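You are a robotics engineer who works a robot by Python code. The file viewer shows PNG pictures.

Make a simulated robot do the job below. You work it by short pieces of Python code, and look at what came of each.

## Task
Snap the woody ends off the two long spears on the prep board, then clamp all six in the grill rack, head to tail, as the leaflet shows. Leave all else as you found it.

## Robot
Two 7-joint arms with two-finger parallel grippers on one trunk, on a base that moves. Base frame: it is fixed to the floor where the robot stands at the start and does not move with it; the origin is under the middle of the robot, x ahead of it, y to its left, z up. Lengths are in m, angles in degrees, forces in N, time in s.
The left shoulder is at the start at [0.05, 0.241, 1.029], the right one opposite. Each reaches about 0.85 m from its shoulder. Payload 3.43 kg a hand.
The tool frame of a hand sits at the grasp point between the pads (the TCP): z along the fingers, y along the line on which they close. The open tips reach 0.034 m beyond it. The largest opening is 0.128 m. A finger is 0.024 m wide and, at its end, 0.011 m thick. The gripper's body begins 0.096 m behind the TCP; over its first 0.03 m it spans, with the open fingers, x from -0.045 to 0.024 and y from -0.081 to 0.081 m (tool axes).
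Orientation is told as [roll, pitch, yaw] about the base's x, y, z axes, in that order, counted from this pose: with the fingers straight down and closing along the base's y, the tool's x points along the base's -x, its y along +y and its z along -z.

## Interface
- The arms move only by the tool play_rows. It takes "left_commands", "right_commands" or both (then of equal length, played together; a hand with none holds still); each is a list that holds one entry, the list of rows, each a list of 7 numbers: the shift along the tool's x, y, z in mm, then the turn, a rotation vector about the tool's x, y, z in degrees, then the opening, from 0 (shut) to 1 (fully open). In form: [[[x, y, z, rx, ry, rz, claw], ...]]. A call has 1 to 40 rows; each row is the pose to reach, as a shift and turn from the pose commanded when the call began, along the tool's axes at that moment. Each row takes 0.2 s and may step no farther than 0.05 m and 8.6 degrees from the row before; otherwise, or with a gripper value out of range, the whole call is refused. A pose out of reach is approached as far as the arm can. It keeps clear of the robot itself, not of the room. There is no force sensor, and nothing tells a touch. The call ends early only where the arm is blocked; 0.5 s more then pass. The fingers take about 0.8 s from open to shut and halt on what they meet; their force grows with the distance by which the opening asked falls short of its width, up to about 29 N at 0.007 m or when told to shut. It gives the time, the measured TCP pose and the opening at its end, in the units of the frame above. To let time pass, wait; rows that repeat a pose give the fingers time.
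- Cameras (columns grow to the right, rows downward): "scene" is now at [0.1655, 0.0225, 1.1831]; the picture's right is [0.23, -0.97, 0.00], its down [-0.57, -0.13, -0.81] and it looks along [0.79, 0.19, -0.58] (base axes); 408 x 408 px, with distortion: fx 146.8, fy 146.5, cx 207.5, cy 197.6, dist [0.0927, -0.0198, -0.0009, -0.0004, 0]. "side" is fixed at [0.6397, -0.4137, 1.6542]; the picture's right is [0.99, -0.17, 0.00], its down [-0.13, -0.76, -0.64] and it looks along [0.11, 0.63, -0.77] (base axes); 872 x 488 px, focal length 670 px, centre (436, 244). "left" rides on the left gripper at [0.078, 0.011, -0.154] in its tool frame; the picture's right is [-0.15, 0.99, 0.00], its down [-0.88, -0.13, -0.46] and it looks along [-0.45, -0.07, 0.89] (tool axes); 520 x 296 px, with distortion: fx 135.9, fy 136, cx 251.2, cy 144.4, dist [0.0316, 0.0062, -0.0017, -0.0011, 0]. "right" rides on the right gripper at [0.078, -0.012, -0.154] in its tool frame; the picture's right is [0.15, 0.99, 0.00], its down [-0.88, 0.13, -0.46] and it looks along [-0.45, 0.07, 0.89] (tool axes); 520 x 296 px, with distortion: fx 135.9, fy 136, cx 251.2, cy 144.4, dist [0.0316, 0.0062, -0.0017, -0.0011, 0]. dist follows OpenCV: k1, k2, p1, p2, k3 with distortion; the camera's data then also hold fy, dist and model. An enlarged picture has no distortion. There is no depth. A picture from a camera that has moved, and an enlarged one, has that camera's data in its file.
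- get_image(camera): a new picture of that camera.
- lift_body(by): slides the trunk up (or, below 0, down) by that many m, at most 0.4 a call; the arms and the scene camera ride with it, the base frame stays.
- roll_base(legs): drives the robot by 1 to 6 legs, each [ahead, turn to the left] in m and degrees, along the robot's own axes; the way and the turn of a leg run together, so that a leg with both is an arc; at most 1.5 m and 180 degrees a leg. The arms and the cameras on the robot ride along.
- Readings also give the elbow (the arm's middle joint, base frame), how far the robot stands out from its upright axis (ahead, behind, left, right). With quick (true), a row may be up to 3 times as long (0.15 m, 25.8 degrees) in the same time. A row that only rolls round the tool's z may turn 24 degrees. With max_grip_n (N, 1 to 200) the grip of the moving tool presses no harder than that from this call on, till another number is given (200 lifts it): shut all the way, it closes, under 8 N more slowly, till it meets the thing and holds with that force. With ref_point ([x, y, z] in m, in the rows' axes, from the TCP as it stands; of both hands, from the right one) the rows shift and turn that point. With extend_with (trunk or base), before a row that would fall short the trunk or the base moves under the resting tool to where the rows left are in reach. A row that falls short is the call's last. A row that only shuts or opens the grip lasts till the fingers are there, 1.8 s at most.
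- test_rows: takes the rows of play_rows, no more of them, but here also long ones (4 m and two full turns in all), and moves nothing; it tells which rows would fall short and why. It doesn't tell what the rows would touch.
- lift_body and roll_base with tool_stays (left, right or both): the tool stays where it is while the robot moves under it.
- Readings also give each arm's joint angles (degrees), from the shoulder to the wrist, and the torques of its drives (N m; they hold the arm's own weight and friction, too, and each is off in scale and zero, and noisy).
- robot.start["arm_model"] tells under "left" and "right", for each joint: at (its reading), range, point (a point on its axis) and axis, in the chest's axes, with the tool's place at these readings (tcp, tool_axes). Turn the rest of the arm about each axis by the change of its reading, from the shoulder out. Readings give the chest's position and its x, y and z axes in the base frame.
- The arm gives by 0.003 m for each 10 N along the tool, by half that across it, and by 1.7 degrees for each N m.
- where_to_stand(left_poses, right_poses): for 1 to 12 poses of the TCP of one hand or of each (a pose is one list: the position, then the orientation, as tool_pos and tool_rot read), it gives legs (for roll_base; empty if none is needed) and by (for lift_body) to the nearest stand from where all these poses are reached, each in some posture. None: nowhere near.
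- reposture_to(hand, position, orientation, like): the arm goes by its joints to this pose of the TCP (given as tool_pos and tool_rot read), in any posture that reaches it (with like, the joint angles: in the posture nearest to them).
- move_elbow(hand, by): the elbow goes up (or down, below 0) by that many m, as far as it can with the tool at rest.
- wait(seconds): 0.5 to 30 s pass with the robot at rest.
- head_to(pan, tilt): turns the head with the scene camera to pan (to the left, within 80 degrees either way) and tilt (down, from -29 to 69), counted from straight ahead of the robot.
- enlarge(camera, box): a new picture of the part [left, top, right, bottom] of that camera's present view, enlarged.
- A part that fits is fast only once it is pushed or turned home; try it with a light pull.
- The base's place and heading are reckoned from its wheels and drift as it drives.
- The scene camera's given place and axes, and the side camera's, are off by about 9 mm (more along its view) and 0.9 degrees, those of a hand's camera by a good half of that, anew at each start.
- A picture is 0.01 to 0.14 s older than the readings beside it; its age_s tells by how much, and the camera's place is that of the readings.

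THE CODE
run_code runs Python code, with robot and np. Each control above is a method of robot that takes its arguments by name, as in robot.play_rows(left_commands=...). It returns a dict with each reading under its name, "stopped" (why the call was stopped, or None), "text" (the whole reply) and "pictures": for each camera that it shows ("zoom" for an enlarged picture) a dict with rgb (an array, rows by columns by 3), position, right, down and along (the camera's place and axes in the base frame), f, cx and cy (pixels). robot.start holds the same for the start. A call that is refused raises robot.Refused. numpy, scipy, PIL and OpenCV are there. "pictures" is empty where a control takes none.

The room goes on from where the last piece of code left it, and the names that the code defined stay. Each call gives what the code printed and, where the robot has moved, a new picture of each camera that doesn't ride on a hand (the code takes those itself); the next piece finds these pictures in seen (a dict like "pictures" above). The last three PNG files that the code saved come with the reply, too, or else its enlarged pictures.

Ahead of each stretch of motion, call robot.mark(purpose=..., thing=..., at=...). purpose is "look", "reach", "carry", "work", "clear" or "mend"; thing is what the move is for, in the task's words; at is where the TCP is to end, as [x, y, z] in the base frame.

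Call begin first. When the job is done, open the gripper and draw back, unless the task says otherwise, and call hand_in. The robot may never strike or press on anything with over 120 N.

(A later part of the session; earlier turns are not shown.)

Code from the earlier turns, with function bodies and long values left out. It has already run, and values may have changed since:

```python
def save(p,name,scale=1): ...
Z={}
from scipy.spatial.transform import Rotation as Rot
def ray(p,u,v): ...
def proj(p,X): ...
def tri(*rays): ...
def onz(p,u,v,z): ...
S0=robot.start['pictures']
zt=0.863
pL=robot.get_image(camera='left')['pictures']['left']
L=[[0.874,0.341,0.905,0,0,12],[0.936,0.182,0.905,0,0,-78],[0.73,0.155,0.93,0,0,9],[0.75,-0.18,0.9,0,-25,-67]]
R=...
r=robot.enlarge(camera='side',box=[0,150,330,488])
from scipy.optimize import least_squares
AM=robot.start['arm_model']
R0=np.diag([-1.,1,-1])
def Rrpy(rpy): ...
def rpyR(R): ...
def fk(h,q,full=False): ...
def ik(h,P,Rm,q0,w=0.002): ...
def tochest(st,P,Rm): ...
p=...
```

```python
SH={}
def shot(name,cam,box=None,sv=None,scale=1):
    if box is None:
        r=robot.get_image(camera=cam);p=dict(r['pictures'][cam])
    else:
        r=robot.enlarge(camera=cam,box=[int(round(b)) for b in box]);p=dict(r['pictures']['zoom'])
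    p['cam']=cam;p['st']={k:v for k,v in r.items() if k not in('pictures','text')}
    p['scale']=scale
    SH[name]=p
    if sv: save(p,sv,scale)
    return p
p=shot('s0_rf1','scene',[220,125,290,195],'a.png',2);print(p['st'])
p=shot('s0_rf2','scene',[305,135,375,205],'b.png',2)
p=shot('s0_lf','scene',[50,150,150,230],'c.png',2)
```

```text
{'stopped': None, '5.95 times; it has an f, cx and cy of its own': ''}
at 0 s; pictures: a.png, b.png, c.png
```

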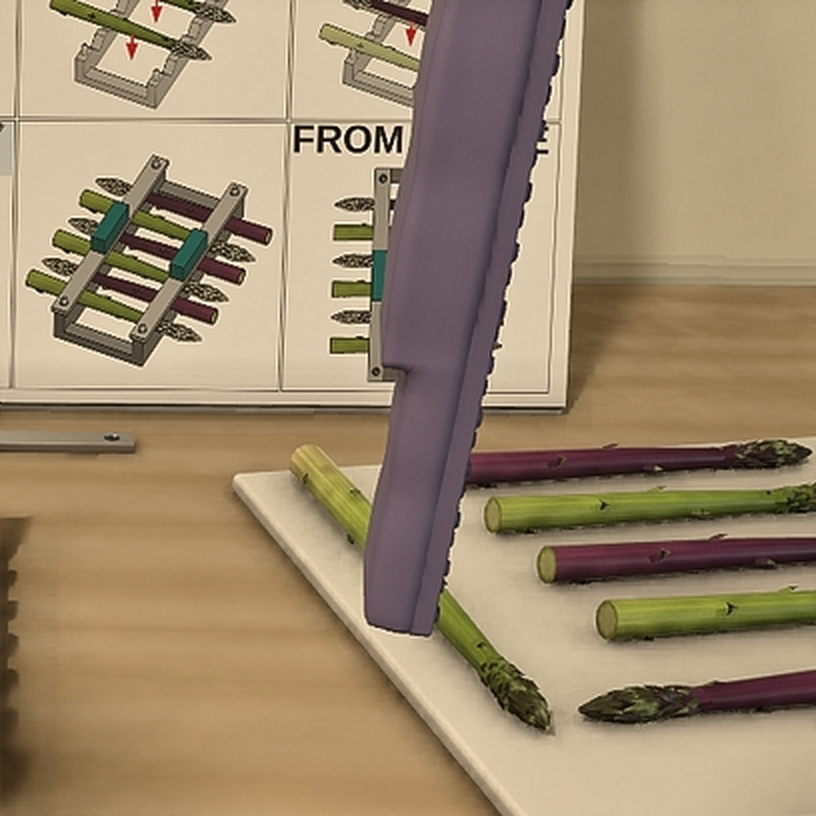

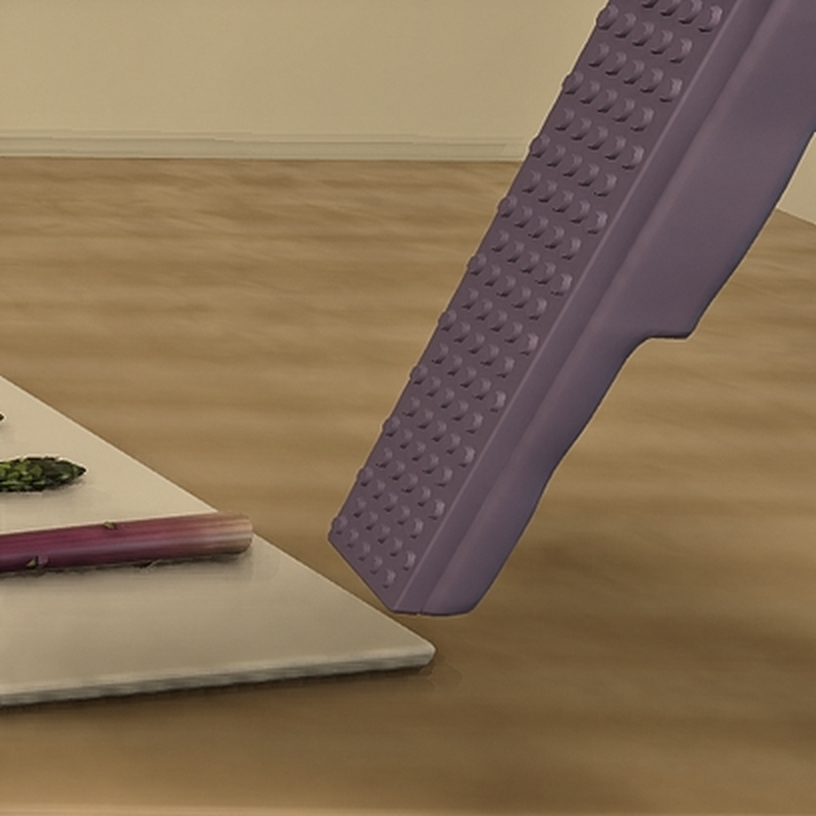

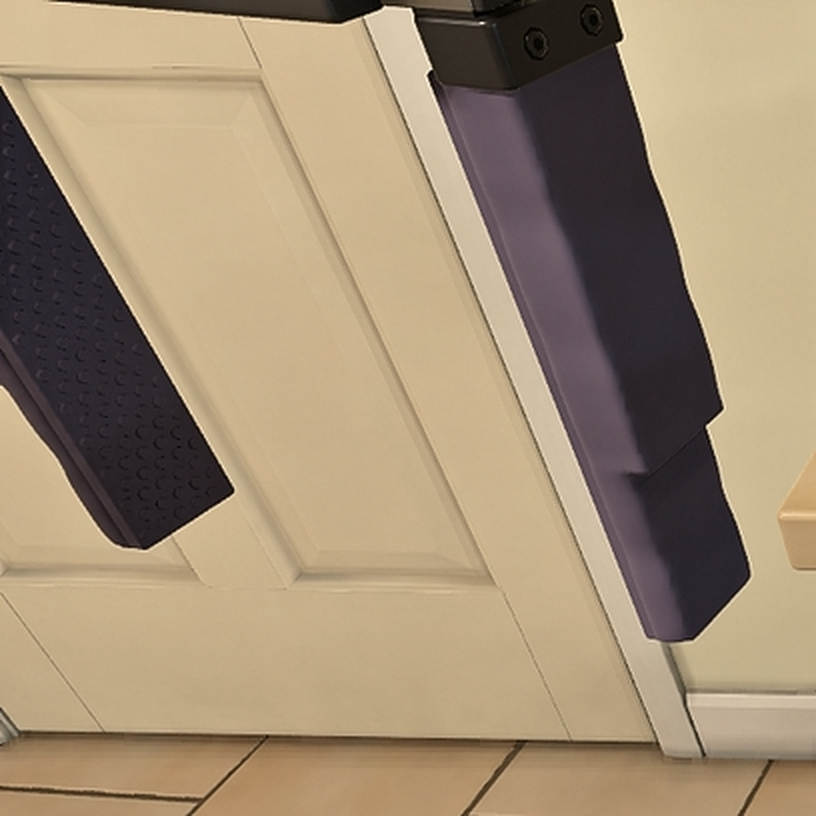

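```python
p=shot('r0_f','right',[190,105,330,185],'a.png',2);print({a:b for a,b in p.items() if a not in('rgb','st')})
p=shot('l0_f','left',[180,105,320,185],'b.png',2)
p=shot('d0_rf','side',[80,380,230,470],'c.png',1)
```

```text
{'position': array([ 0.3577, -0.0751,  1.2381]), 'right': array([-0.1457,  0.9893, -0.0003]), 'down': array([0.8807, 0.1298, 0.4555]), 'along': array([ 0.4507,  0.066 , -0.8902]), 'f': 503.7, 'cx': 227.7, 'cy': 145.1, 'age_s': 0.029, 'cam': 'right', 'scale': 2}
at 0 s; pictures: a.png, b.png, c.png
```

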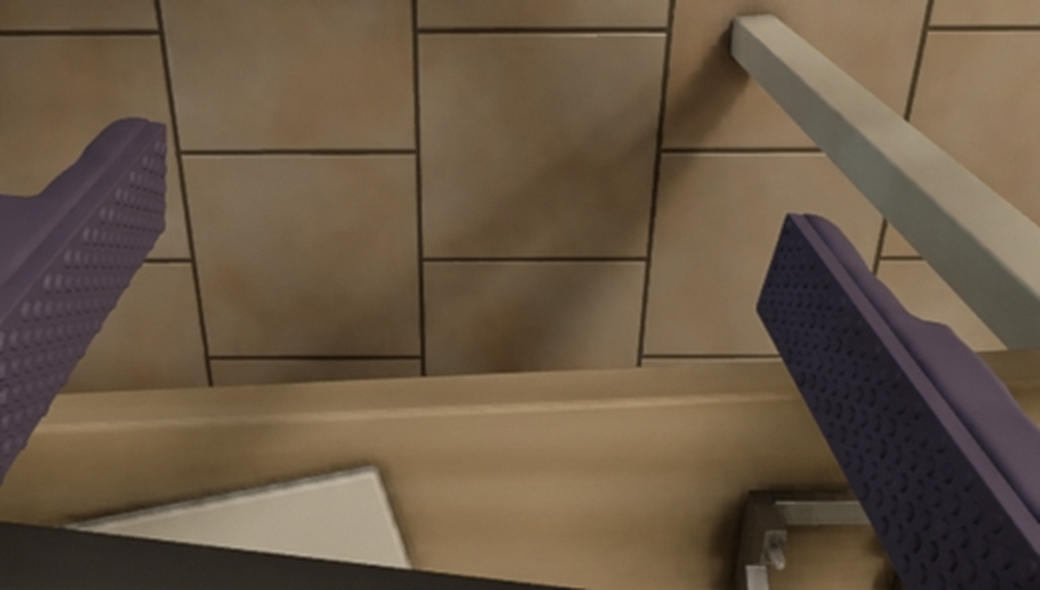

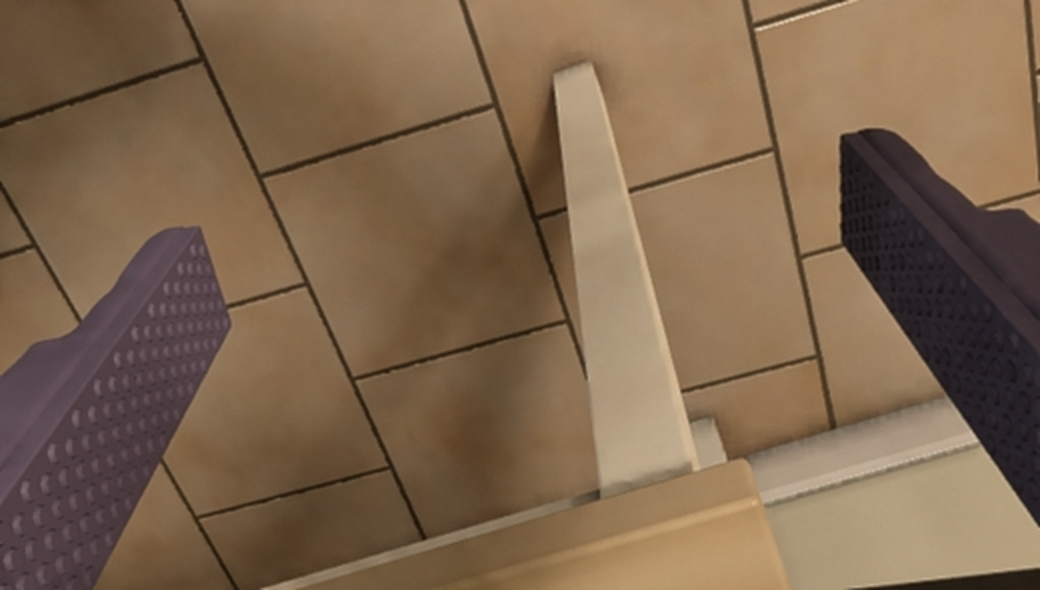

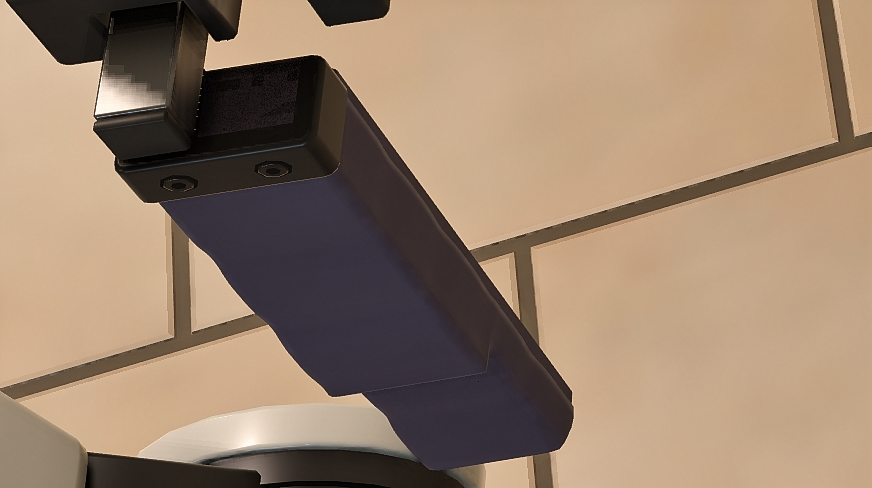

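```python
st=(0.39,0.0,12,1.129)
for q0 in ([100,30,-100,90,95,-85,-30],[100,30,100,90,-95,-85,-30],[100,30,-100,90,-85,85,150]):
    print(q0)
    for p in [[0.874,0.341,0.905,0,0,12],[0.936,0.182,0.905,0,0,-78],[0.73,0.155,0.93,0,0,9],[0.753,-0.185,0.9,0,12,-67],[0.753,-0.185,0.9,0,25,-67],[0.78,-0.1,0.93,0,30,-80]]:
        P,Rm=tochest(st,p[:3],Rrpy(p[3:]))
        w=P-Rm[:,2]*0.236; d=np.linalg.norm(w-np.array(AM['left']['point'][1]))
        q,e,ea=ik('left',P,Rm,np.array(q0,float))
        print(p,'wristdist %.3f'%d,np.round(q),'%.4f %.1f'%(e,ea),fk('left',q,True)[2][3], 'toolz',Rrpy(p[3:])[:,2])
```

```text
[100, 30, -100, 90, 95, -85, -30]
[0.874, 0.341, 0.905, 0, 0, 12] wristdist 0.495 [ 100.   37. -104.   80.   99.  -84.   41.] 0.0000 0.0 [0.3055 0.4133 0.0399] toolz [ 0.  0. -1.]
[0.936, 0.182, 0.905, 0, 0, -78] wristdist 0.551 [ 96.  10. -98.  59.  98. -87. -42.] 0.0000 0.0 [0.3576 0.2749 0.027 ] toolz [ 0.  0. -1.]
[0.73, 0.155, 0.93, 0, 0, 9] wristdist 0.355 [ 108.   29. -102.  116.  103.  -81.   82.] 0.0000 0.0 [0.3184 0.3746 0.0815] toolz [ 0.  0. -1.]
[0.753, -0.185, 0.9, 0, 12, -67] wristdist 0.612 [ 91. -21. -90.  74.  93. -85.  16.] 0.0485 16.3 [0.3322 0.1113 0.0062] toolz [-0.0812  0.1914 -0.9781]
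[0.753, -0.185, 0.9, 0, 25, -67] wristdist 0.661 [ 91. -21. -90.  72.  96. -90.  15.] 0.0703 23.8 [0.3322 0.1113 0.0061] toolz [-0.1651  0.389  -0.9063]
[0.78, -0.1, 0.93, 0, 30, -80] wristdist 0.619 [  96.  -21.  -90.   69.   93. -104.   -2.] 0.0482 15.8 [0.3309 0.1113 0.0276] toolz [-0.0868  0.4924 -0.866 ]
[100, 30, 100, 90, -95, -85, -30]
[0.874, 0.341, 0.905, 0, 0, 12] wristdist 0.495 [ 120.  -21.  145.   73. -133.  -67.  -28.] 0.0117 3.9 [0.3123 0.1406 0.1327] toolz [ 0.  0. -1.]
[0.936, 0.182, 0.905, 0, 0, -78] wristdist 0.551 [  91.  -21.  102.    4. -101.  -99.  -73.] 0.0253 8.5 [0.3471 0.1502 0.0032] toolz [ 0.  0. -1.]
[0.73, 0.155, 0.93, 0, 0, 9] wristdist 0.355 [ 133.  -21.  145.  112. -112.  -80.  -66.] 0.1201 33.8 [0.2758 0.1406 0.1882] toolz [ 0.  0. -1.]
[0.753, -0.185, 0.9, 0, 12, -67] wristdist 0.612 [ 129.  -21.  145.  142.  -95.  -94. -170.] 0.3951 67.6 [0.2889 0.1406 0.1714] toolz [-0.0812  0.1914 -0.9781]
[0.753, -0.185, 0.9, 0, 25, -67] wristdist 0.661 [ 130.  -21.  145.  142.  -96.  -91. -170.] 0.4023 77.1 [0.2855 0.1406 0.176 ] toolz [-0.1651  0.389  -0.9063]
[0.78, -0.1, 0.93, 0, 30, -80] wristdist 0.619 [137. -21. 145. 142. -92. -85. 166.] 0.3423 76.7 [0.2628 0.1406 0.2028] toolz [-0.0868  0.4924 -0.866 ]
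[100, 30, -100, 90, -85, 85, 150]
[0.874, 0.341, 0.905, 0, 0, 12] wristdist 0.495 [ 111.   22. -145.   51.  -29.   78.  170.] 0.0377 23.1 [0.3294 0.3452 0.0872] toolz [ 0.  0. -1.]
[0.936, 0.182, 0.905, 0, 0, -78] wristdist 0.551 [  97.   10. -101.   59.  -79.   85.  138.] 0.0000 0.0 [0.3572 0.274  0.0328] toolz [ 0.  0. -1.]
[0.73, 0.155, 0.93, 0, 0, 9] wristdist 0.355 [ 130.   23. -145.  102.  -15.   50.  170.] 0.0355 42.9 [0.2843 0.3505 0.1721] toolz [ 0.  0. -1.]
[0.753, -0.185, 0.9, 0, 12, -67] wristdist 0.612 [ 107.  -21. -107.   67.  -54.   70.  170.] 0.0556 23.4 [0.3225 0.1122 0.0752] toolz [-0.0812  0.1914 -0.9781]
[0.753, -0.185, 0.9, 0, 25, -67] wristdist 0.661 [ 102.  -21. -103.   65.  -61.   80.  170.] 0.0751 29.9 [0.3271 0.1118 0.0551] toolz [-0.1651  0.389  -0.9063]
[0.78, -0.1, 0.93, 0, 30, -80] wristdist 0.619 [ 97. -21. -92.  66. -84. 103. 170.] 0.0491 16.8 [0.3302 0.1114 0.0342] toolz [-0.0868  0.4924 -0.866 ]
at 0 s; pictures: none, as the robot has not moved
```

```python
Lp=[[0.874,0.341,0.90,0,0,12],[0.936,0.182,0.90,0,0,-78],[0.724,0.193,0.93,0,0,9],[0.736,0.116,0.93,0,0,9],[0.753,-0.187,0.905,0,-14,-67],[0.76,-0.187,0.94,0,-14,-47],[0.76,-0.187,0.94,0,-14,-87],[0.78,-0.1,0.95,0,-30,-80],[0.69,-0.15,0.90,0,-15,-70]]
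Rp=[[0.943,-0.14,0.90,0,0,-70],[0.943,-0.14,0.90,0,0,-250],[0.80,0.166,0.92,0,0,-80],[0.66,0.143,0.92,0,0,-80],[0.66,0.143,0.92,0,12,-80],[0.79,-0.053,0.90,0,12,-158],[0.795,-0.283,0.90,0,15,-67]]
for st in [(0.39,0.0,12,1.129),(0.40,-0.035,12,1.129),(0.395,-0.02,8,1.129),(0.395,-0.02,12,1.18)]:
    print(st)
    for h,ps,q0 in (('left',Lp,[100,10,-100,90,95,-85,0]),('right',Rp,[100,20,-100,90,-85,85,0])):
        for p in ps:
            P,Rm=tochest(st,p[:3],Rrpy(p[3:]))
            w=P-Rm[:,2]*0.236; d=np.linalg.norm(w-np.array(AM[h]['point'][1]))
            qq=np.array(q0,float)
            if h=='right': qq[6]=-p[5]-110
            q,e,ea=ik(h,P,Rm,qq)
            print(h,p,'wd %.3f'%d,np.round(q),'%.4f %.1f'%(e,ea))
```

```text
(0.39, 0.0, 12, 1.129)
left [0.874, 0.341, 0.9, 0, 0, 12] wd 0.494 [  98.   38. -102.   80.   97.  -85.   41.] 0.0000 0.0
left [0.936, 0.182, 0.9, 0, 0, -78] wd 0.551 [ 95.  10. -98.  59.  98. -86. -42.] 0.0000 0.0
left [0.724, 0.193, 0.93, 0, 0, 9] wd 0.341 [ 108.   37. -102.  120.  102.  -82.   78.] 0.0000 0.0
left [0.736, 0.116, 0.93, 0, 0, 9] wd 0.373 [ 107.   22. -101.  112.  103.  -80.   85.] 0.0000 0.0
left [0.753, -0.187, 0.905, 0, -14, -67] wd 0.512 [ 91. -21. -90.  78.  86. -75.  20.] 0.0062 2.0
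left [0.76, -0.187, 0.94, 0, -14, -47] wd 0.515 [ 99. -21. -90.  79.  89. -75.  42.] 0.0102 3.3
left [0.76, -0.187, 0.94, 0, -14, -87] wd 0.528 [ 98. -21. -90.  72.  99. -74.  -6.] 0.0062 2.0
left [0.78, -0.1, 0.95, 0, -30, -80] wd 0.437 [ 91.   3. -87.  96.  91. -63.   1.] 0.0000 0.0
left [0.69, -0.15, 0.9, 0, -15, -70] wd 0.440 [ 93. -16. -92.  96.  85. -73.  30.] 0.0000 0.0
right [0.943, -0.14, 0.9, 0, 0, -70] wd 0.462 [  99.   45. -102.   89.  -83.   85.  -54.] 0.0000 0.0
right [0.943, -0.14, 0.9, 0, 0, -250] wd 0.462 [  99.   44. -102.   89.  -83.   84.  126.] 0.0000 0.0
right [0.8, 0.166, 0.92, 0, 0, -80] wd 0.501 [100.  -2. -97.  78. -79.  85. -10.] 0.0000 0.0
right [0.66, 0.143, 0.92, 0, 0, -80] wd 0.407 [104.  -2. -96. 104. -77.  80.  17.] 0.0000 0.0
right [0.66, 0.143, 0.92, 0, 12, -80] wd 0.368 [100.   7. -94. 114. -86.  72.  19.] 0.0000 0.0
right [0.79, -0.053, 0.9, 0, 12, -158] wd 0.298 [ 100.   43. -101.  129.  -98.   80.   77.] 0.0000 0.0
right [0.795, -0.283, 0.9, 0, 15, -67] wd 0.349 [ 94.  89. -94. 118. -76.  85. -72.] 0.0000 0.0
(0.4, -0.035, 12, 1.129)
left [0.874, 0.341, 0.9, 0, 0, 12] wd 0.493 [  98.   42. -102.   80.   97.  -85.   37.] 0.0000 0.0
left [0.936, 0.182, 0.9, 0, 0, -78] wd 0.538 [ 95.  16. -99.  64.  98. -86. -43.] 0.0000 0.0
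left [0.724, 0.193, 0.93, 0, 0, 9] wd 0.328 [ 108.   44. -102.  123.  101.  -83.   74.] 0.0000 0.0
left [0.736, 0.116, 0.93, 0, 0, 9] wd 0.352 [ 108.   29. -102.  117.  103.  -81.   83.] 0.0000 0.0
left [0.753, -0.187, 0.905, 0, -14, -67] wd 0.479 [ 94. -17. -92.  84.  89. -74.  23.] 0.0000 0.0
left [0.76, -0.187, 0.94, 0, -14, -47] wd 0.482 [101. -19. -91.  83.  91. -76.  44.] 0.0000 0.0
left [0.76, -0.187, 0.94, 0, -14, -87] wd 0.496 [ 98. -17. -90.  79.  99. -76.  -4.] 0.0000 0.0
left [0.78, -0.1, 0.95, 0, -30, -80] wd 0.411 [ 91.  10. -86. 103.  91. -63.   1.] 0.0000 0.0
left [0.69, -0.15, 0.9, 0, -15, -70] wd 0.407 [ 94. -10. -93. 104.  85. -73.  33.] 0.0000 0.0
right [0.943, -0.14, 0.9, 0, 0, -70] wd 0.460 [  99.   40. -102.   90.  -83.   84.  -49.] 0.0000 0.0
right [0.943, -0.14, 0.9, 0, 0, -250] wd 0.460 [  99.   40. -102.   90.  -83.   84.  131.] 0.0000 0.0
right [0.8, 0.166, 0.92, 0, 0, -80] wd 0.523 [ 99.  -9. -96.  70. -80.  86. -10.] 0.0000 0.0
right [0.66, 0.143, 0.92, 0, 0, -80] wd 0.435 [104.  -9. -96.  97. -77.  81.  16.] 0.0000 0.0
right [0.66, 0.143, 0.92, 0, 12, -80] wd 0.394 [100.  -0. -93. 107. -86.  73.  19.] 0.0000 0.0
right [0.79, -0.053, 0.9, 0, 12, -158] wd 0.310 [ 101.   35. -101.  127.  -97.   79.   82.] 0.0000 0.0
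right [0.795, -0.283, 0.9, 0, 15, -67] wd 0.329 [ 94.  85. -95. 122. -76.  83. -65.] 0.0000 0.0
(0.395, -0.02, 8, 1.129)
left [0.874, 0.341, 0.9, 0, 0, 12] wd 0.477 [  99.   47. -102.   85.   96.  -85.   41.] 0.0000 0.0
left [0.936, 0.182, 0.9, 0, 0, -78] wd 0.527 [ 96.  20. -99.  68.  98. -86. -39.] 0.0000 0.0
left [0.724, 0.193, 0.93, 0, 0, 9] wd 0.317 [ 108.   46. -102.  125.  101.  -84.   78.] 0.0000 0.0
left [0.736, 0.116, 0.93, 0, 0, 9] wd 0.345 [ 108.   30. -102.  119.  103.  -81.   87.] 0.0000 0.0
left [0.753, -0.187, 0.905, 0, -14, -67] wd 0.482 [ 94. -15. -92.  84.  88. -74.  25.] 0.0000 0.0
left [0.76, -0.187, 0.94, 0, -14, -47] wd 0.485 [101. -17. -92.  82.  91. -77.  46.] 0.0000 0.0
left [0.76, -0.187, 0.94, 0, -14, -87] wd 0.498 [ 98. -15. -90.  78.  98. -76.  -2.] 0.0000 0.0
left [0.78, -0.1, 0.95, 0, -30, -80] wd 0.407 [ 91.  12. -87. 104.  90. -63.   5.] 0.0000 0.0
left [0.69, -0.15, 0.9, 0, -15, -70] wd 0.410 [ 94.  -9. -93. 103.  85. -73.  35.] 0.0000 0.0
right [0.943, -0.14, 0.9, 0, 0, -70] wd 0.478 [  99.   35. -102.   85.  -82.   84.  -54.] 0.0000 0.0
right [0.943, -0.14, 0.9, 0, 0, -250] wd 0.478 [  99.   35. -102.   85.  -82.   84.  126.] 0.0000 0.0
right [0.8, 0.166, 0.92, 0, 0, -80] wd 0.528 [ 99. -11. -97.  68. -78.  86. -14.] 0.0000 0.0
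right [0.66, 0.143, 0.92, 0, 0, -80] wd 0.436 [104. -10. -95.  97. -77.  81.  13.] 0.0000 0.0
right [0.66, 0.143, 0.92, 0, 12, -80] wd 0.396 [ 99.  -1. -93. 107. -85.  73.  16.] 0.0000 0.0
right [0.79, -0.053, 0.9, 0, 12, -158] wd 0.322 [ 101.   34. -100.  124.  -97.   78.   77.] 0.0000 0.0
right [0.795, -0.283, 0.9, 0, 15, -67] wd 0.352 [ 95.  80. -96. 117. -76.  83. -68.] 0.0000 0.0
(0.395, -0.02, 12, 1.18)
left [0.874, 0.341, 0.9, 0, 0, 12] wd 0.496 [  92.   40. -101.   79.   93.  -81.   39.] 0.0000 0.0
left [0.936, 0.182, 0.9, 0, 0, -78] wd 0.546 [ 90.  13. -99.  61.  94. -82. -42.] 0.0000 0.0
left [0.724, 0.193, 0.93, 0, 0, 9] wd 0.332 [  99.   41. -103.  122.   92.  -81.   77.] 0.0000 0.0
left [0.736, 0.116, 0.93, 0, 0, 9] wd 0.360 [  99.   25. -102.  115.   94.  -79.   86.] 0.0000 0.0
left [0.753, -0.187, 0.905, 0, -14, -67] wd 0.496 [ 85. -20. -94.  79.  80. -74.  21.] 0.0000 0.0
left [0.76, -0.187, 0.94, 0, -14, -47] wd 0.495 [ 87. -21. -90.  80.  78. -80.  43.] 0.0015 0.5
left [0.76, -0.187, 0.94, 0, -14, -87] wd 0.509 [ 90. -20. -92.  75.  91. -74.  -5.] 0.0000 0.0
left [0.78, -0.1, 0.95, 0, -30, -80] wd 0.423 [ 85.   7. -90. 100.  85. -60.   1.] 0.0000 0.0
left [0.69, -0.15, 0.9, 0, -15, -70] wd 0.424 [ 84. -12. -96. 100.  76. -74.  31.] 0.0000 0.0
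right [0.943, -0.14, 0.9, 0, 0, -70] wd 0.463 [  93.   42. -102.   89.  -88.   80.  -51.] 0.0000 0.0
right [0.943, -0.14, 0.9, 0, 0, -250] wd 0.463 [  93.   42. -102.   89.  -88.   80.  129.] 0.0000 0.0
right [0.8, 0.166, 0.92, 0, 0, -80] wd 0.513 [ 94.  -6. -99.  73. -84.  82. -10.] 0.0000 0.0
right [0.66, 0.143, 0.92, 0, 0, -80] wd 0.423 [ 96.  -7. -99. 100. -86.  80.  18.] 0.0000 0.0
right [0.66, 0.143, 0.92, 0, 12, -80] wd 0.383 [ 91.   3. -96. 110. -95.  72.  20.] 0.0000 0.0
right [0.79, -0.053, 0.9, 0, 12, -158] wd 0.309 [  92.   38. -103.  127. -108.   78.   81.] 0.0000 0.0
right [0.795, -0.283, 0.9, 0, 15, -67] wd 0.342 [ 87.  86. -98. 119. -81.  76. -70.] 0.0000 0.0
at 0 s; pictures: none, as the robot has not moved
```

```python
def brief(r):
    print('stopped',r['stopped'],'t',r.get('time_s'))
    for h in('left','right'):
        if h+'_tool_pos' in r: print(h,r[h+'_tool_pos'],r[h+'_tool_rot'],r[h+'_opening'],r.get(h+'_joint angles'))
    for k in ('robot x, y, heading','chest position','head pan, tilt'):
        if k in r: print(k,r[k])
q,e,ea=ik('left',np.array([0.35,0.20,1.12-1.129]),Rrpy([0,0,-76]),np.array([100,30,-100,110,95,-85,0.]));print(q,e,ea)
robot.mark(purpose='reach',thing='long purple spear',at=[0.753,-0.187,0.905])
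r=robot.lift_body(by=0.1);brief(r)
try:
    r=robot.reposture_to(hand='left',position=[0.35,0.20,1.12],orientation=[0,0,-76],like=[float(x) for x in q]);print(r['text'])
except robot.Refused as e: print('refused',e)
```

```text
[ 132.7182   47.7973  -96.889   111.0404  125.9642 -102.7071  -10.4038] 1.3815890003528016e-07 3.69200104316573e-05
stopped None t 1.8
left [0.3366, 0.2854, 1.1335] [0.1, 0.0, 0.2] 0.128 [-8.5, 131.4, 36.3, 111.4, 136.6, -93.4, 39.8]
right [0.4365, -0.0631, 1.1837] [0.0, 0.1, -0.1] 0.1278 [120.1, 14.8, -78.7, 72.6, -65.5, 115.3, -113.7]
robot x, y, heading [-0.0007, 0.0032, 0.1]
chest position [-0.0003, -0.0002, 1.1276]
head pan, tilt [13.3, 35.5]
refused it found no way there; nothing moved
at 2 s; pictures: scene, side
```

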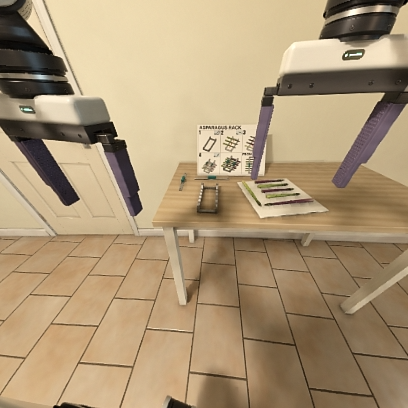

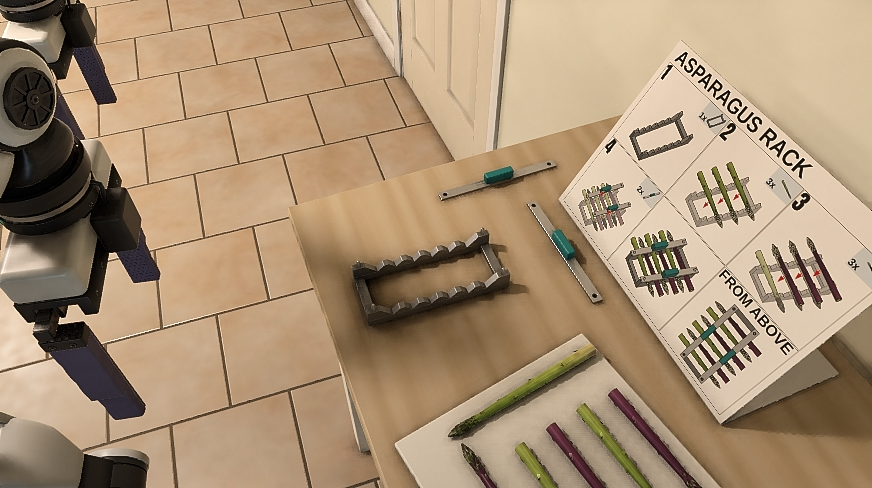

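```python
qL=np.array(r['left_joint angles'])
def pathdev(h,qa,qb,n=30):
    Pa=fk(h,qa)[0];Pb=fk(h,qb)[0];dev=0;sink=0;pts=[]
    for s in np.linspace(0,1,n):
        P=fk(h,qa+(qb-qa)*s)[0];pts.append(P)
        t=np.clip((P-Pa)@(Pb-Pa)/max(1e-9,(Pb-Pa)@(Pb-Pa)),0,1)
        dev=max(dev,np.linalg.norm(P-Pa-t*(Pb-Pa)));sink=max(sink,min(Pa[2],Pb[2])-P[2])
    return dev,sink,np.array(pts)
d,s,pts=pathdev('left',qL,q);print(d,s);print(pts[::3])
res=[]
for x in (0.3,0.36,0.42):
  for y in (0.2,0.3,0.4,0.5):
    for z in (-0.15,-0.08,0.0):
        qq,e,ea=ik('left',np.array([x,y,z]),Rrpy([0,0,-60]),np.array([100,60,-100,110,95,-85,0.]))
        if e<1e-3:
            d,s,_=pathdev('left',qL,qq,15);res.append((d,s,x,y,z,np.round(qq)))
for a in sorted(res,key=lambda a:a[0])[:12]:print(a)
```

```text
0.08713923160023215 0.026008237746068304
[[ 0.336   0.2856  0.0056]
 [ 0.3248  0.3347  0.0126]
 [ 0.315   0.3627  0.0044]
 [ 0.3136  0.3681 -0.0114]
 [ 0.3209  0.3527 -0.0261]
 [ 0.3322  0.3217 -0.0341]
 [ 0.342   0.2827 -0.0344]
 [ 0.347   0.2442 -0.03  ]
 [ 0.3479  0.2144 -0.0239]
 [ 0.3485  0.1996 -0.0166]]
(np.float64(0.021761994484176463), 0, 0.3, 0.5, 0.0, array([  21.,  123.,   -6.,   98.,  124., -102.,  -56.]))
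(np.float64(0.04717659703799964), 0, 0.3, 0.5, -0.08, array([  56.,   99.,  -31.,  108.,  103., -113.,  -46.]))
(np.float64(0.07112195123884887), np.float64(0.05527218898090125), 0.36, 0.4, 0.0, array([ 154.,   69., -123.,  101.,  116., -113.,  -29.]))
(np.float64(0.0801013128789897), np.float64(0.020860161722711844), 0.3, 0.2, 0.0, array([ 135.,   51.,  -92.,  119.,  131., -104.,   13.]))
(np.float64(0.08099256379740544), np.float64(0.021405670807373697), 0.36, 0.5, -0.08, array([ 144.,   84., -120.,   97.,   99., -113.,  -46.]))
(np.float64(0.08105754242279141), 0, 0.3, 0.5, -0.15, array([  90.,  100.,  -73.,  113.,   97., -105.,  -46.]))
(np.float64(0.08389869815214931), np.float64(0.03191253670234072), 0.3, 0.3, 0.0, array([ 142.,   67., -100.,  118.,  127., -113.,   -3.]))
(np.float64(0.08397458937106798), 0, 0.3, 0.2, -0.08, array([126.,  55., -95., 129., 122., -96.,  15.]))
(np.float64(0.0886196081521266), np.float64(0.08000436339629144), 0.42, 0.5, 0.0, array([ 144.,   65., -122.,   75.,  106., -113.,  -53.]))
(np.float64(0.08901502778290352), np.float64(0.013409975134559993), 0.36, 0.4, -0.08, array([ 125.,   78.,  -99.,  110.,  106., -111.,  -26.]))
(np.float64(0.08942633349009695), np.float64(0.03298104204743395), 0.36, 0.2, 0.0, array([ 132.,   46.,  -96.,  108.,  126., -104.,    4.]))
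(np.float64(0.09058059362002346), 0, 0.3, 0.4, -0.15, array([ 102.,   93.,  -83.,  127.,  101., -105.,  -24.]))
at 2 s; pictures: none, as the robot has not moved
```

```python
done=False
for P,yaw in [([0.38,0.24,1.05],-70),([0.36,0.30,1.05],-60),([0.36,0.36,1.03],-45),([0.34,0.40,1.0],-30)]:
    q,e,ea=ik('left',np.array(P)-[0,0,1.128],Rrpy([0,0,yaw]),np.array([100,40,-100,110,95,-85,0.]))
    print(P,yaw,np.round(q),pathdev('left',qL,q)[:2])
    try:
        r=robot.reposture_to(hand='left',position=P,orientation=[0,0,yaw],like=[float(x) for x in q]);print(r['text']);done=True;break
    except robot.Refused as e: print('refused',e)
```

```text
[0.38, 0.24, 1.05] -70 [ 124.   55. -100.  114.  115.  -99.  -11.] (np.float64(0.1069488613792344), np.float64(0.009239064893830223))
time_s: 6.5
left_tool_pos: [0.3799, 0.2384, 1.0509]
left_tool_rot: [0.0, 0.1, -70.2]
left_opening: 0.128
left_joint angles: [119.6, 55.4, -94.9, 114.0, 113.5, -100.9, -10.1]
left_joint torques: [9.12, -2.34, 6.36, -1.8, -0.05, 0.08, -0.03]
left_elbow: [0.2191, 0.4822, 1.223]
right_tool_pos: [0.4356, -0.0631, 1.1843]
right_tool_rot: [0.0, 0.1, 0.0]
right_opening: 0.1278
right_joint angles: [120.0, 14.8, -78.6, 72.6, -65.6, 115.3, -113.6]
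right_joint torques: [12.85, 0.36, 4.72, -2.19, 0.14, -0.11, 0.01]
right_elbow: [0.3117, -0.3004, 1.2881]
trunk travel left (down, up): [-0.3, 0.101]
robot x, y, heading: [-0.0007, 0.0032, 0.1]
stands out: [0.481, 0.28, 0.548, 0.369]
chest position: [0.0002, 0.0001, 1.1287]
chest axes: [[1.0, 0.0, 0.0], [0.0, 1.0, -0.0001], [0.0, 0.0001, 1.0]]
head pan, tilt: [13.3, 35.5]
at 6 s; pictures: scene, side
```

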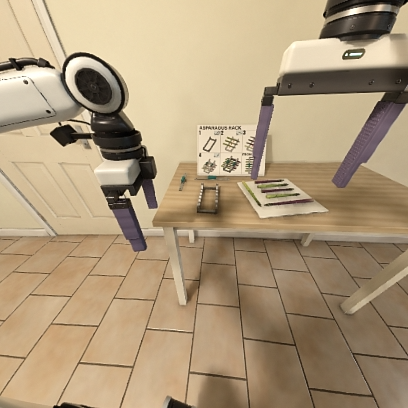

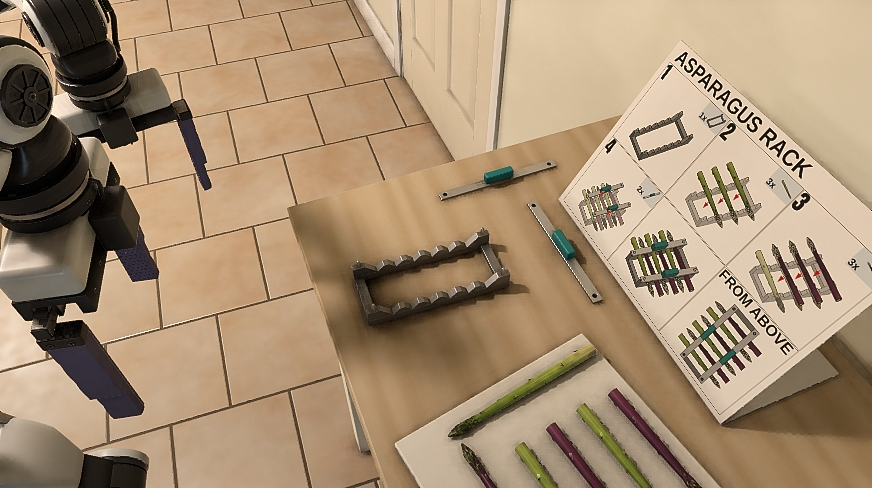

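```python
shot('d1_rack','side',[335,215,545,335]);shot('d1_bars','side',[400,150,680,310]);shot('d1_board','side',[380,320,740,488])
shot('d1_rackN','side',[320,245,470,330]);shot('d1_rackF','side',[410,215,560,300]);shot('d1_barA','side',[422,140,572,225]);shot('d1_barB1','side',[485,190,635,275]);shot('d1_barB2','side',[510,235,660,320])
shot('d1_lf','side',[130,120,280,205],'a.png');shot('d1_rf','side',[50,345,200,430],'b.png')
shot('s1_rack','scene',[170,160,240,230]);shot('s1_board','scene',[235,160,330,230]);shot('s1_lf','scene',[105,190,175,260],'c.png',2)
shot('l1','left');shot('r1','right')
ST1=r
robot.mark(purpose='reach',thing='long purple spear',at=[0.753,-0.187,0.905])
r=robot.roll_base(legs=[[0.2,-12],[0.198,21]]);brief(r)
r=robot.head_to(pan=-12,tilt=55);print(r['text'])
ST2=r
```

```text
stopped None t 9.6
left [0.7366, 0.2658, 1.0501] [-0.1, 0.0, -61.8] 0.128 [119.4, 55.5, -94.8, 114.1, 113.5, -100.9, -10.0]
right [0.8376, -0.026, 1.1839] [0.0, 0.1, 8.3] 0.1278 [120.0, 14.8, -78.6, 72.6, -65.7, 115.3, -113.6]
robot x, y, heading [0.3937, -0.0249, 8.4]
chest position [0.3968, -0.0273, 1.1286]
head pan, tilt [13.3, 35.5]
time_s: 10.8
left_tool_pos: [0.7368, 0.2657, 1.0503]
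left_tool_rot: [-0.1, 0.0, -61.8]
left_opening: 0.128
left_joint angles: [119.4, 55.5, -94.8, 114.1, 113.5, -100.9, -10.0]
left_joint torques: [9.55, -2.6, 5.91, -2.01, -0.04, 0.0, -0.01]
left_elbow: [0.5425, 0.485, 1.2205]
right_tool_pos: [0.838, -0.0261, 1.184]
right_tool_rot: [0.0, 0.1, 8.3]
right_opening: 0.1278
right_joint angles: [120.0, 14.8, -78.6, 72.6, -65.7, 115.3, -113.6]
right_joint torques: [12.85, 0.54, 4.76, -2.38, 0.15, -0.04, -0.03]
right_elbow: [0.7498, -0.2799, 1.2841]
trunk travel left (down, up): [-0.3, 0.101]
robot x, y, heading: [0.3942, -0.0249, 8.5]
stands out: [0.481, 0.28, 0.548, 0.369]
chest position: [0.3971, -0.0275, 1.1286]
chest axes: [[0.9891, 0.147, 0.0], [-0.147, 0.9891, 0.0], [0.0, 0.0, 1.0]]
head pan, tilt: [-12.0, 55.0]
at 11 s; pictures: scene, side, a.png, b.png, c.png
```

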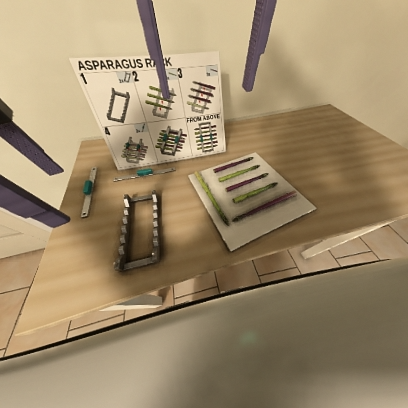

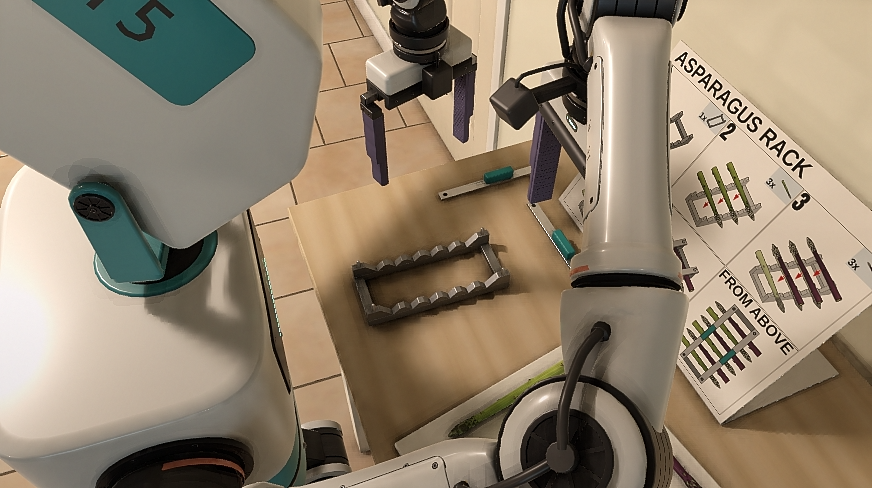

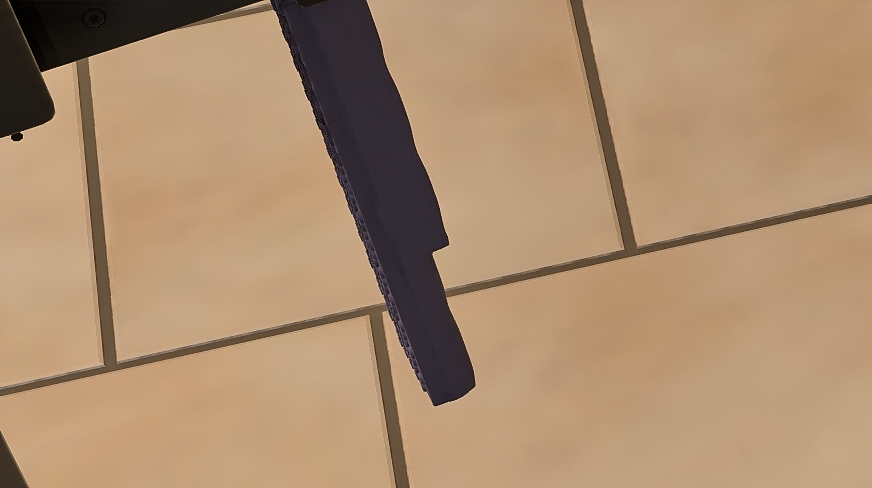

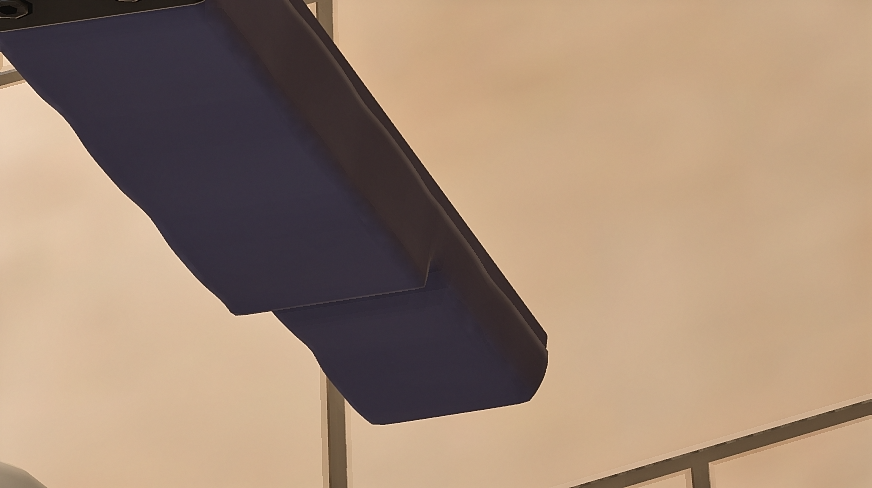

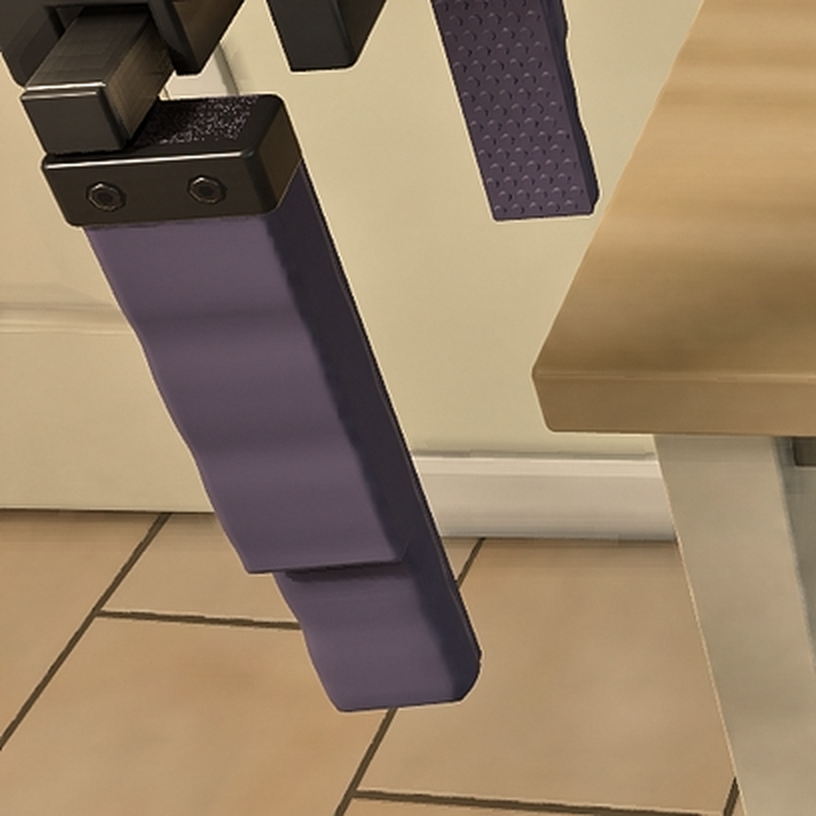

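```python
shot('s2_rack','scene',[95,185,185,275],'a.png',2.4)
shot('s2_board','scene',[185,145,320,255],'b.png',2.4)
shot('s2_bars','scene',[72,135,182,225],'c.png',2.4)
```

```text
at 11 s; pictures: a.png, b.png, c.png
```

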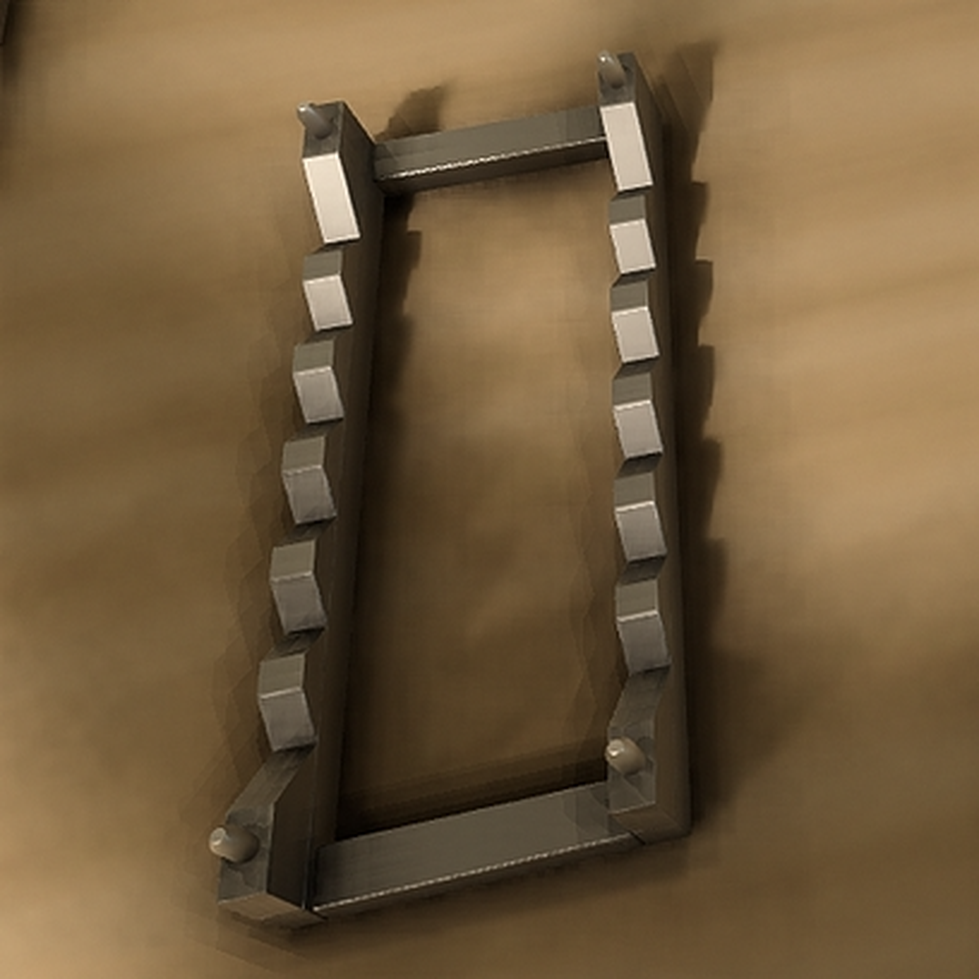

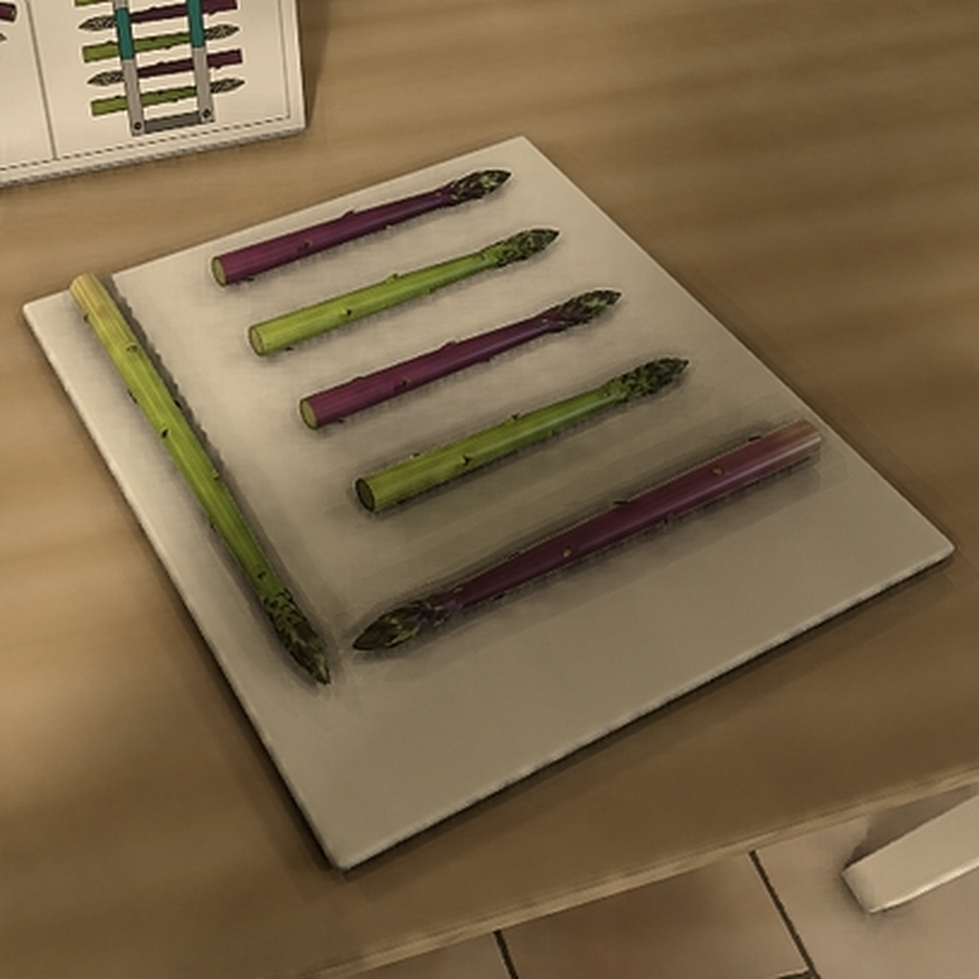

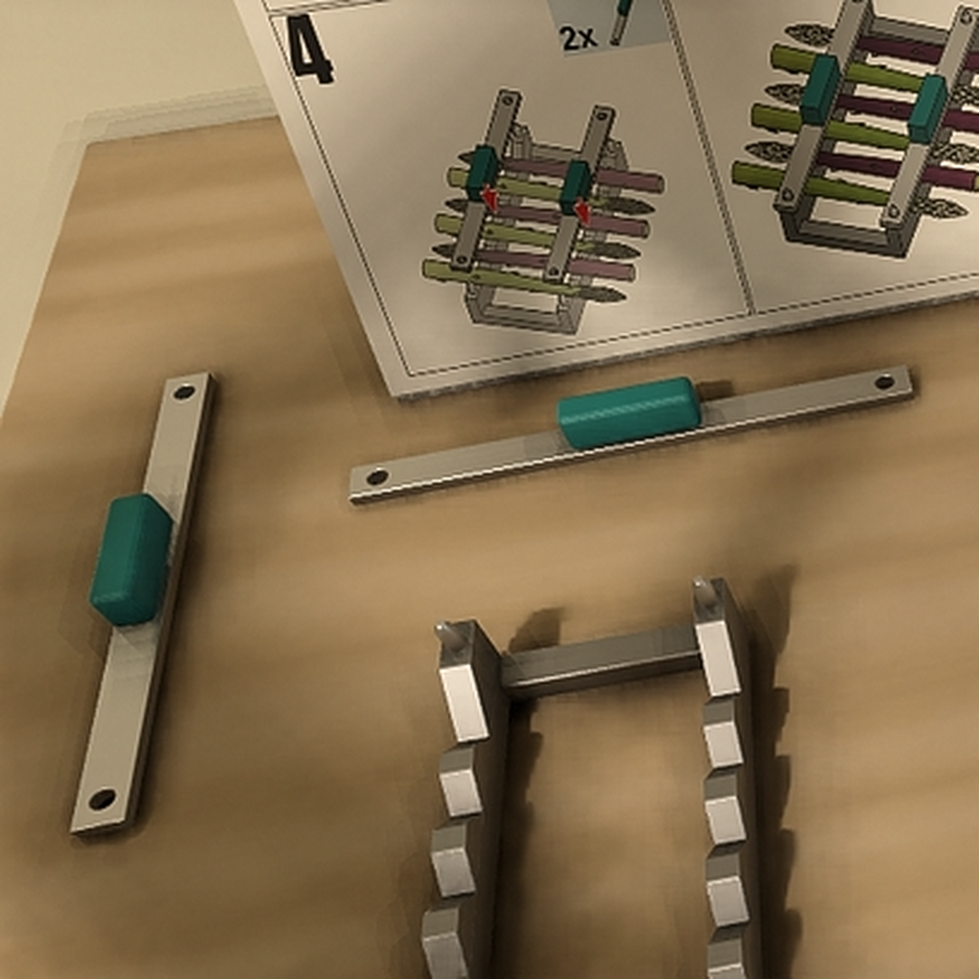

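```python
shot('l2','left',None,'a.png',2)
shot('r2','right',None,'b.png',2)
shot('d2_lf','side',[340,115,490,200],'c.png')
```

```text
at 11 s; pictures: a.png, b.png, c.png
```

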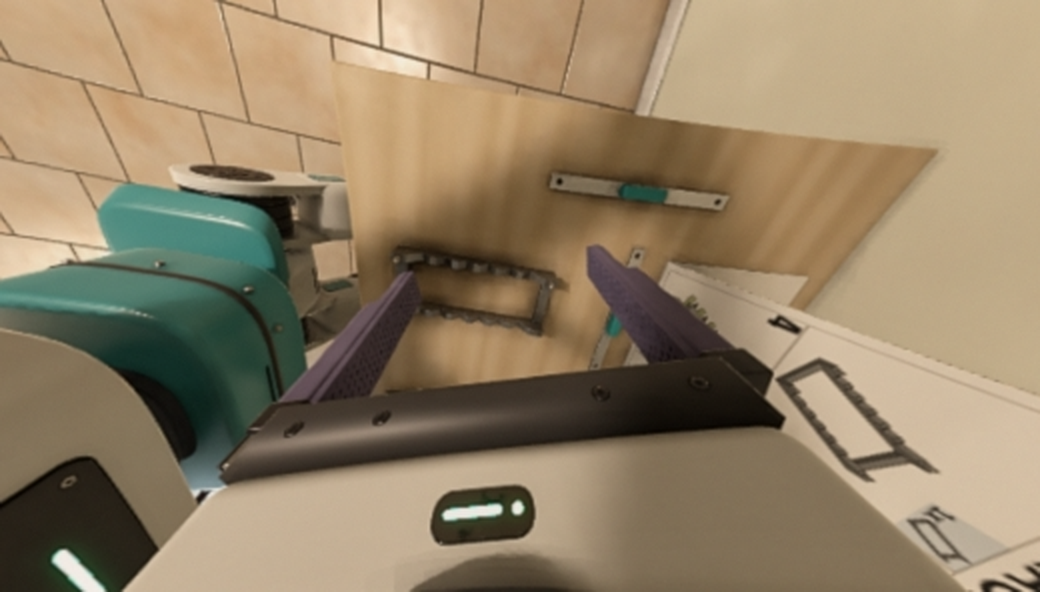

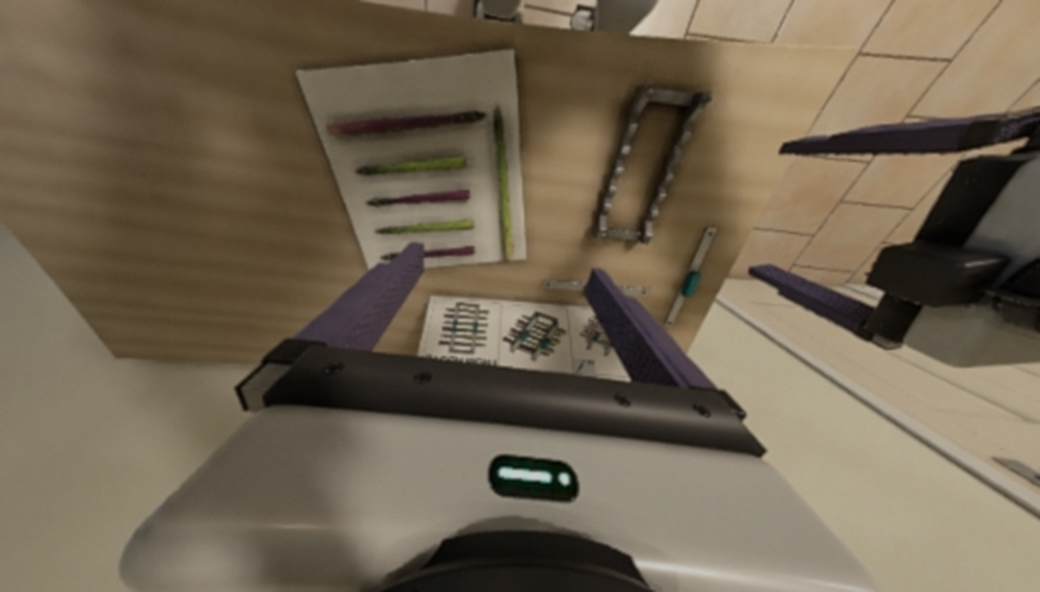

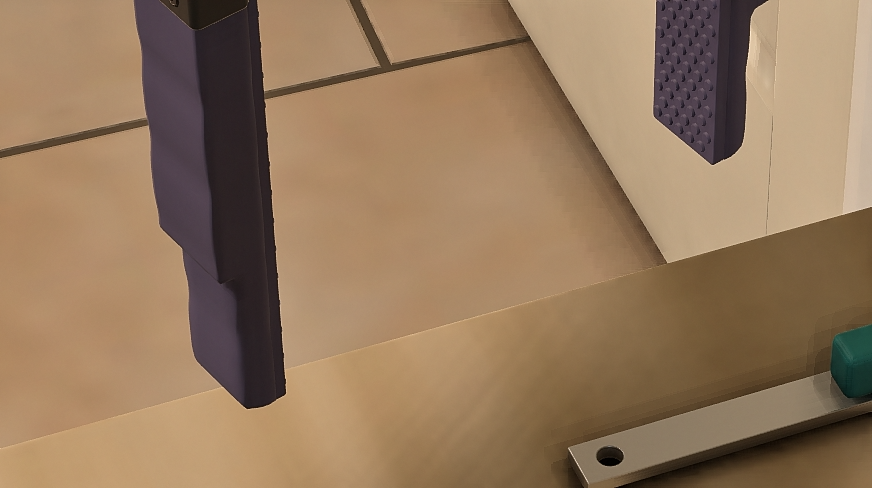

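```python
shot('r2_board','right',[135,15,275,140],'a.png',2)
shot('r2_rack','right',[265,35,425,170],'b.png',2)
shot('l2_all','left',[190,75,370,178],'c.png',2)
```

```text
at 11 s; pictures: a.png, b.png, c.png
```

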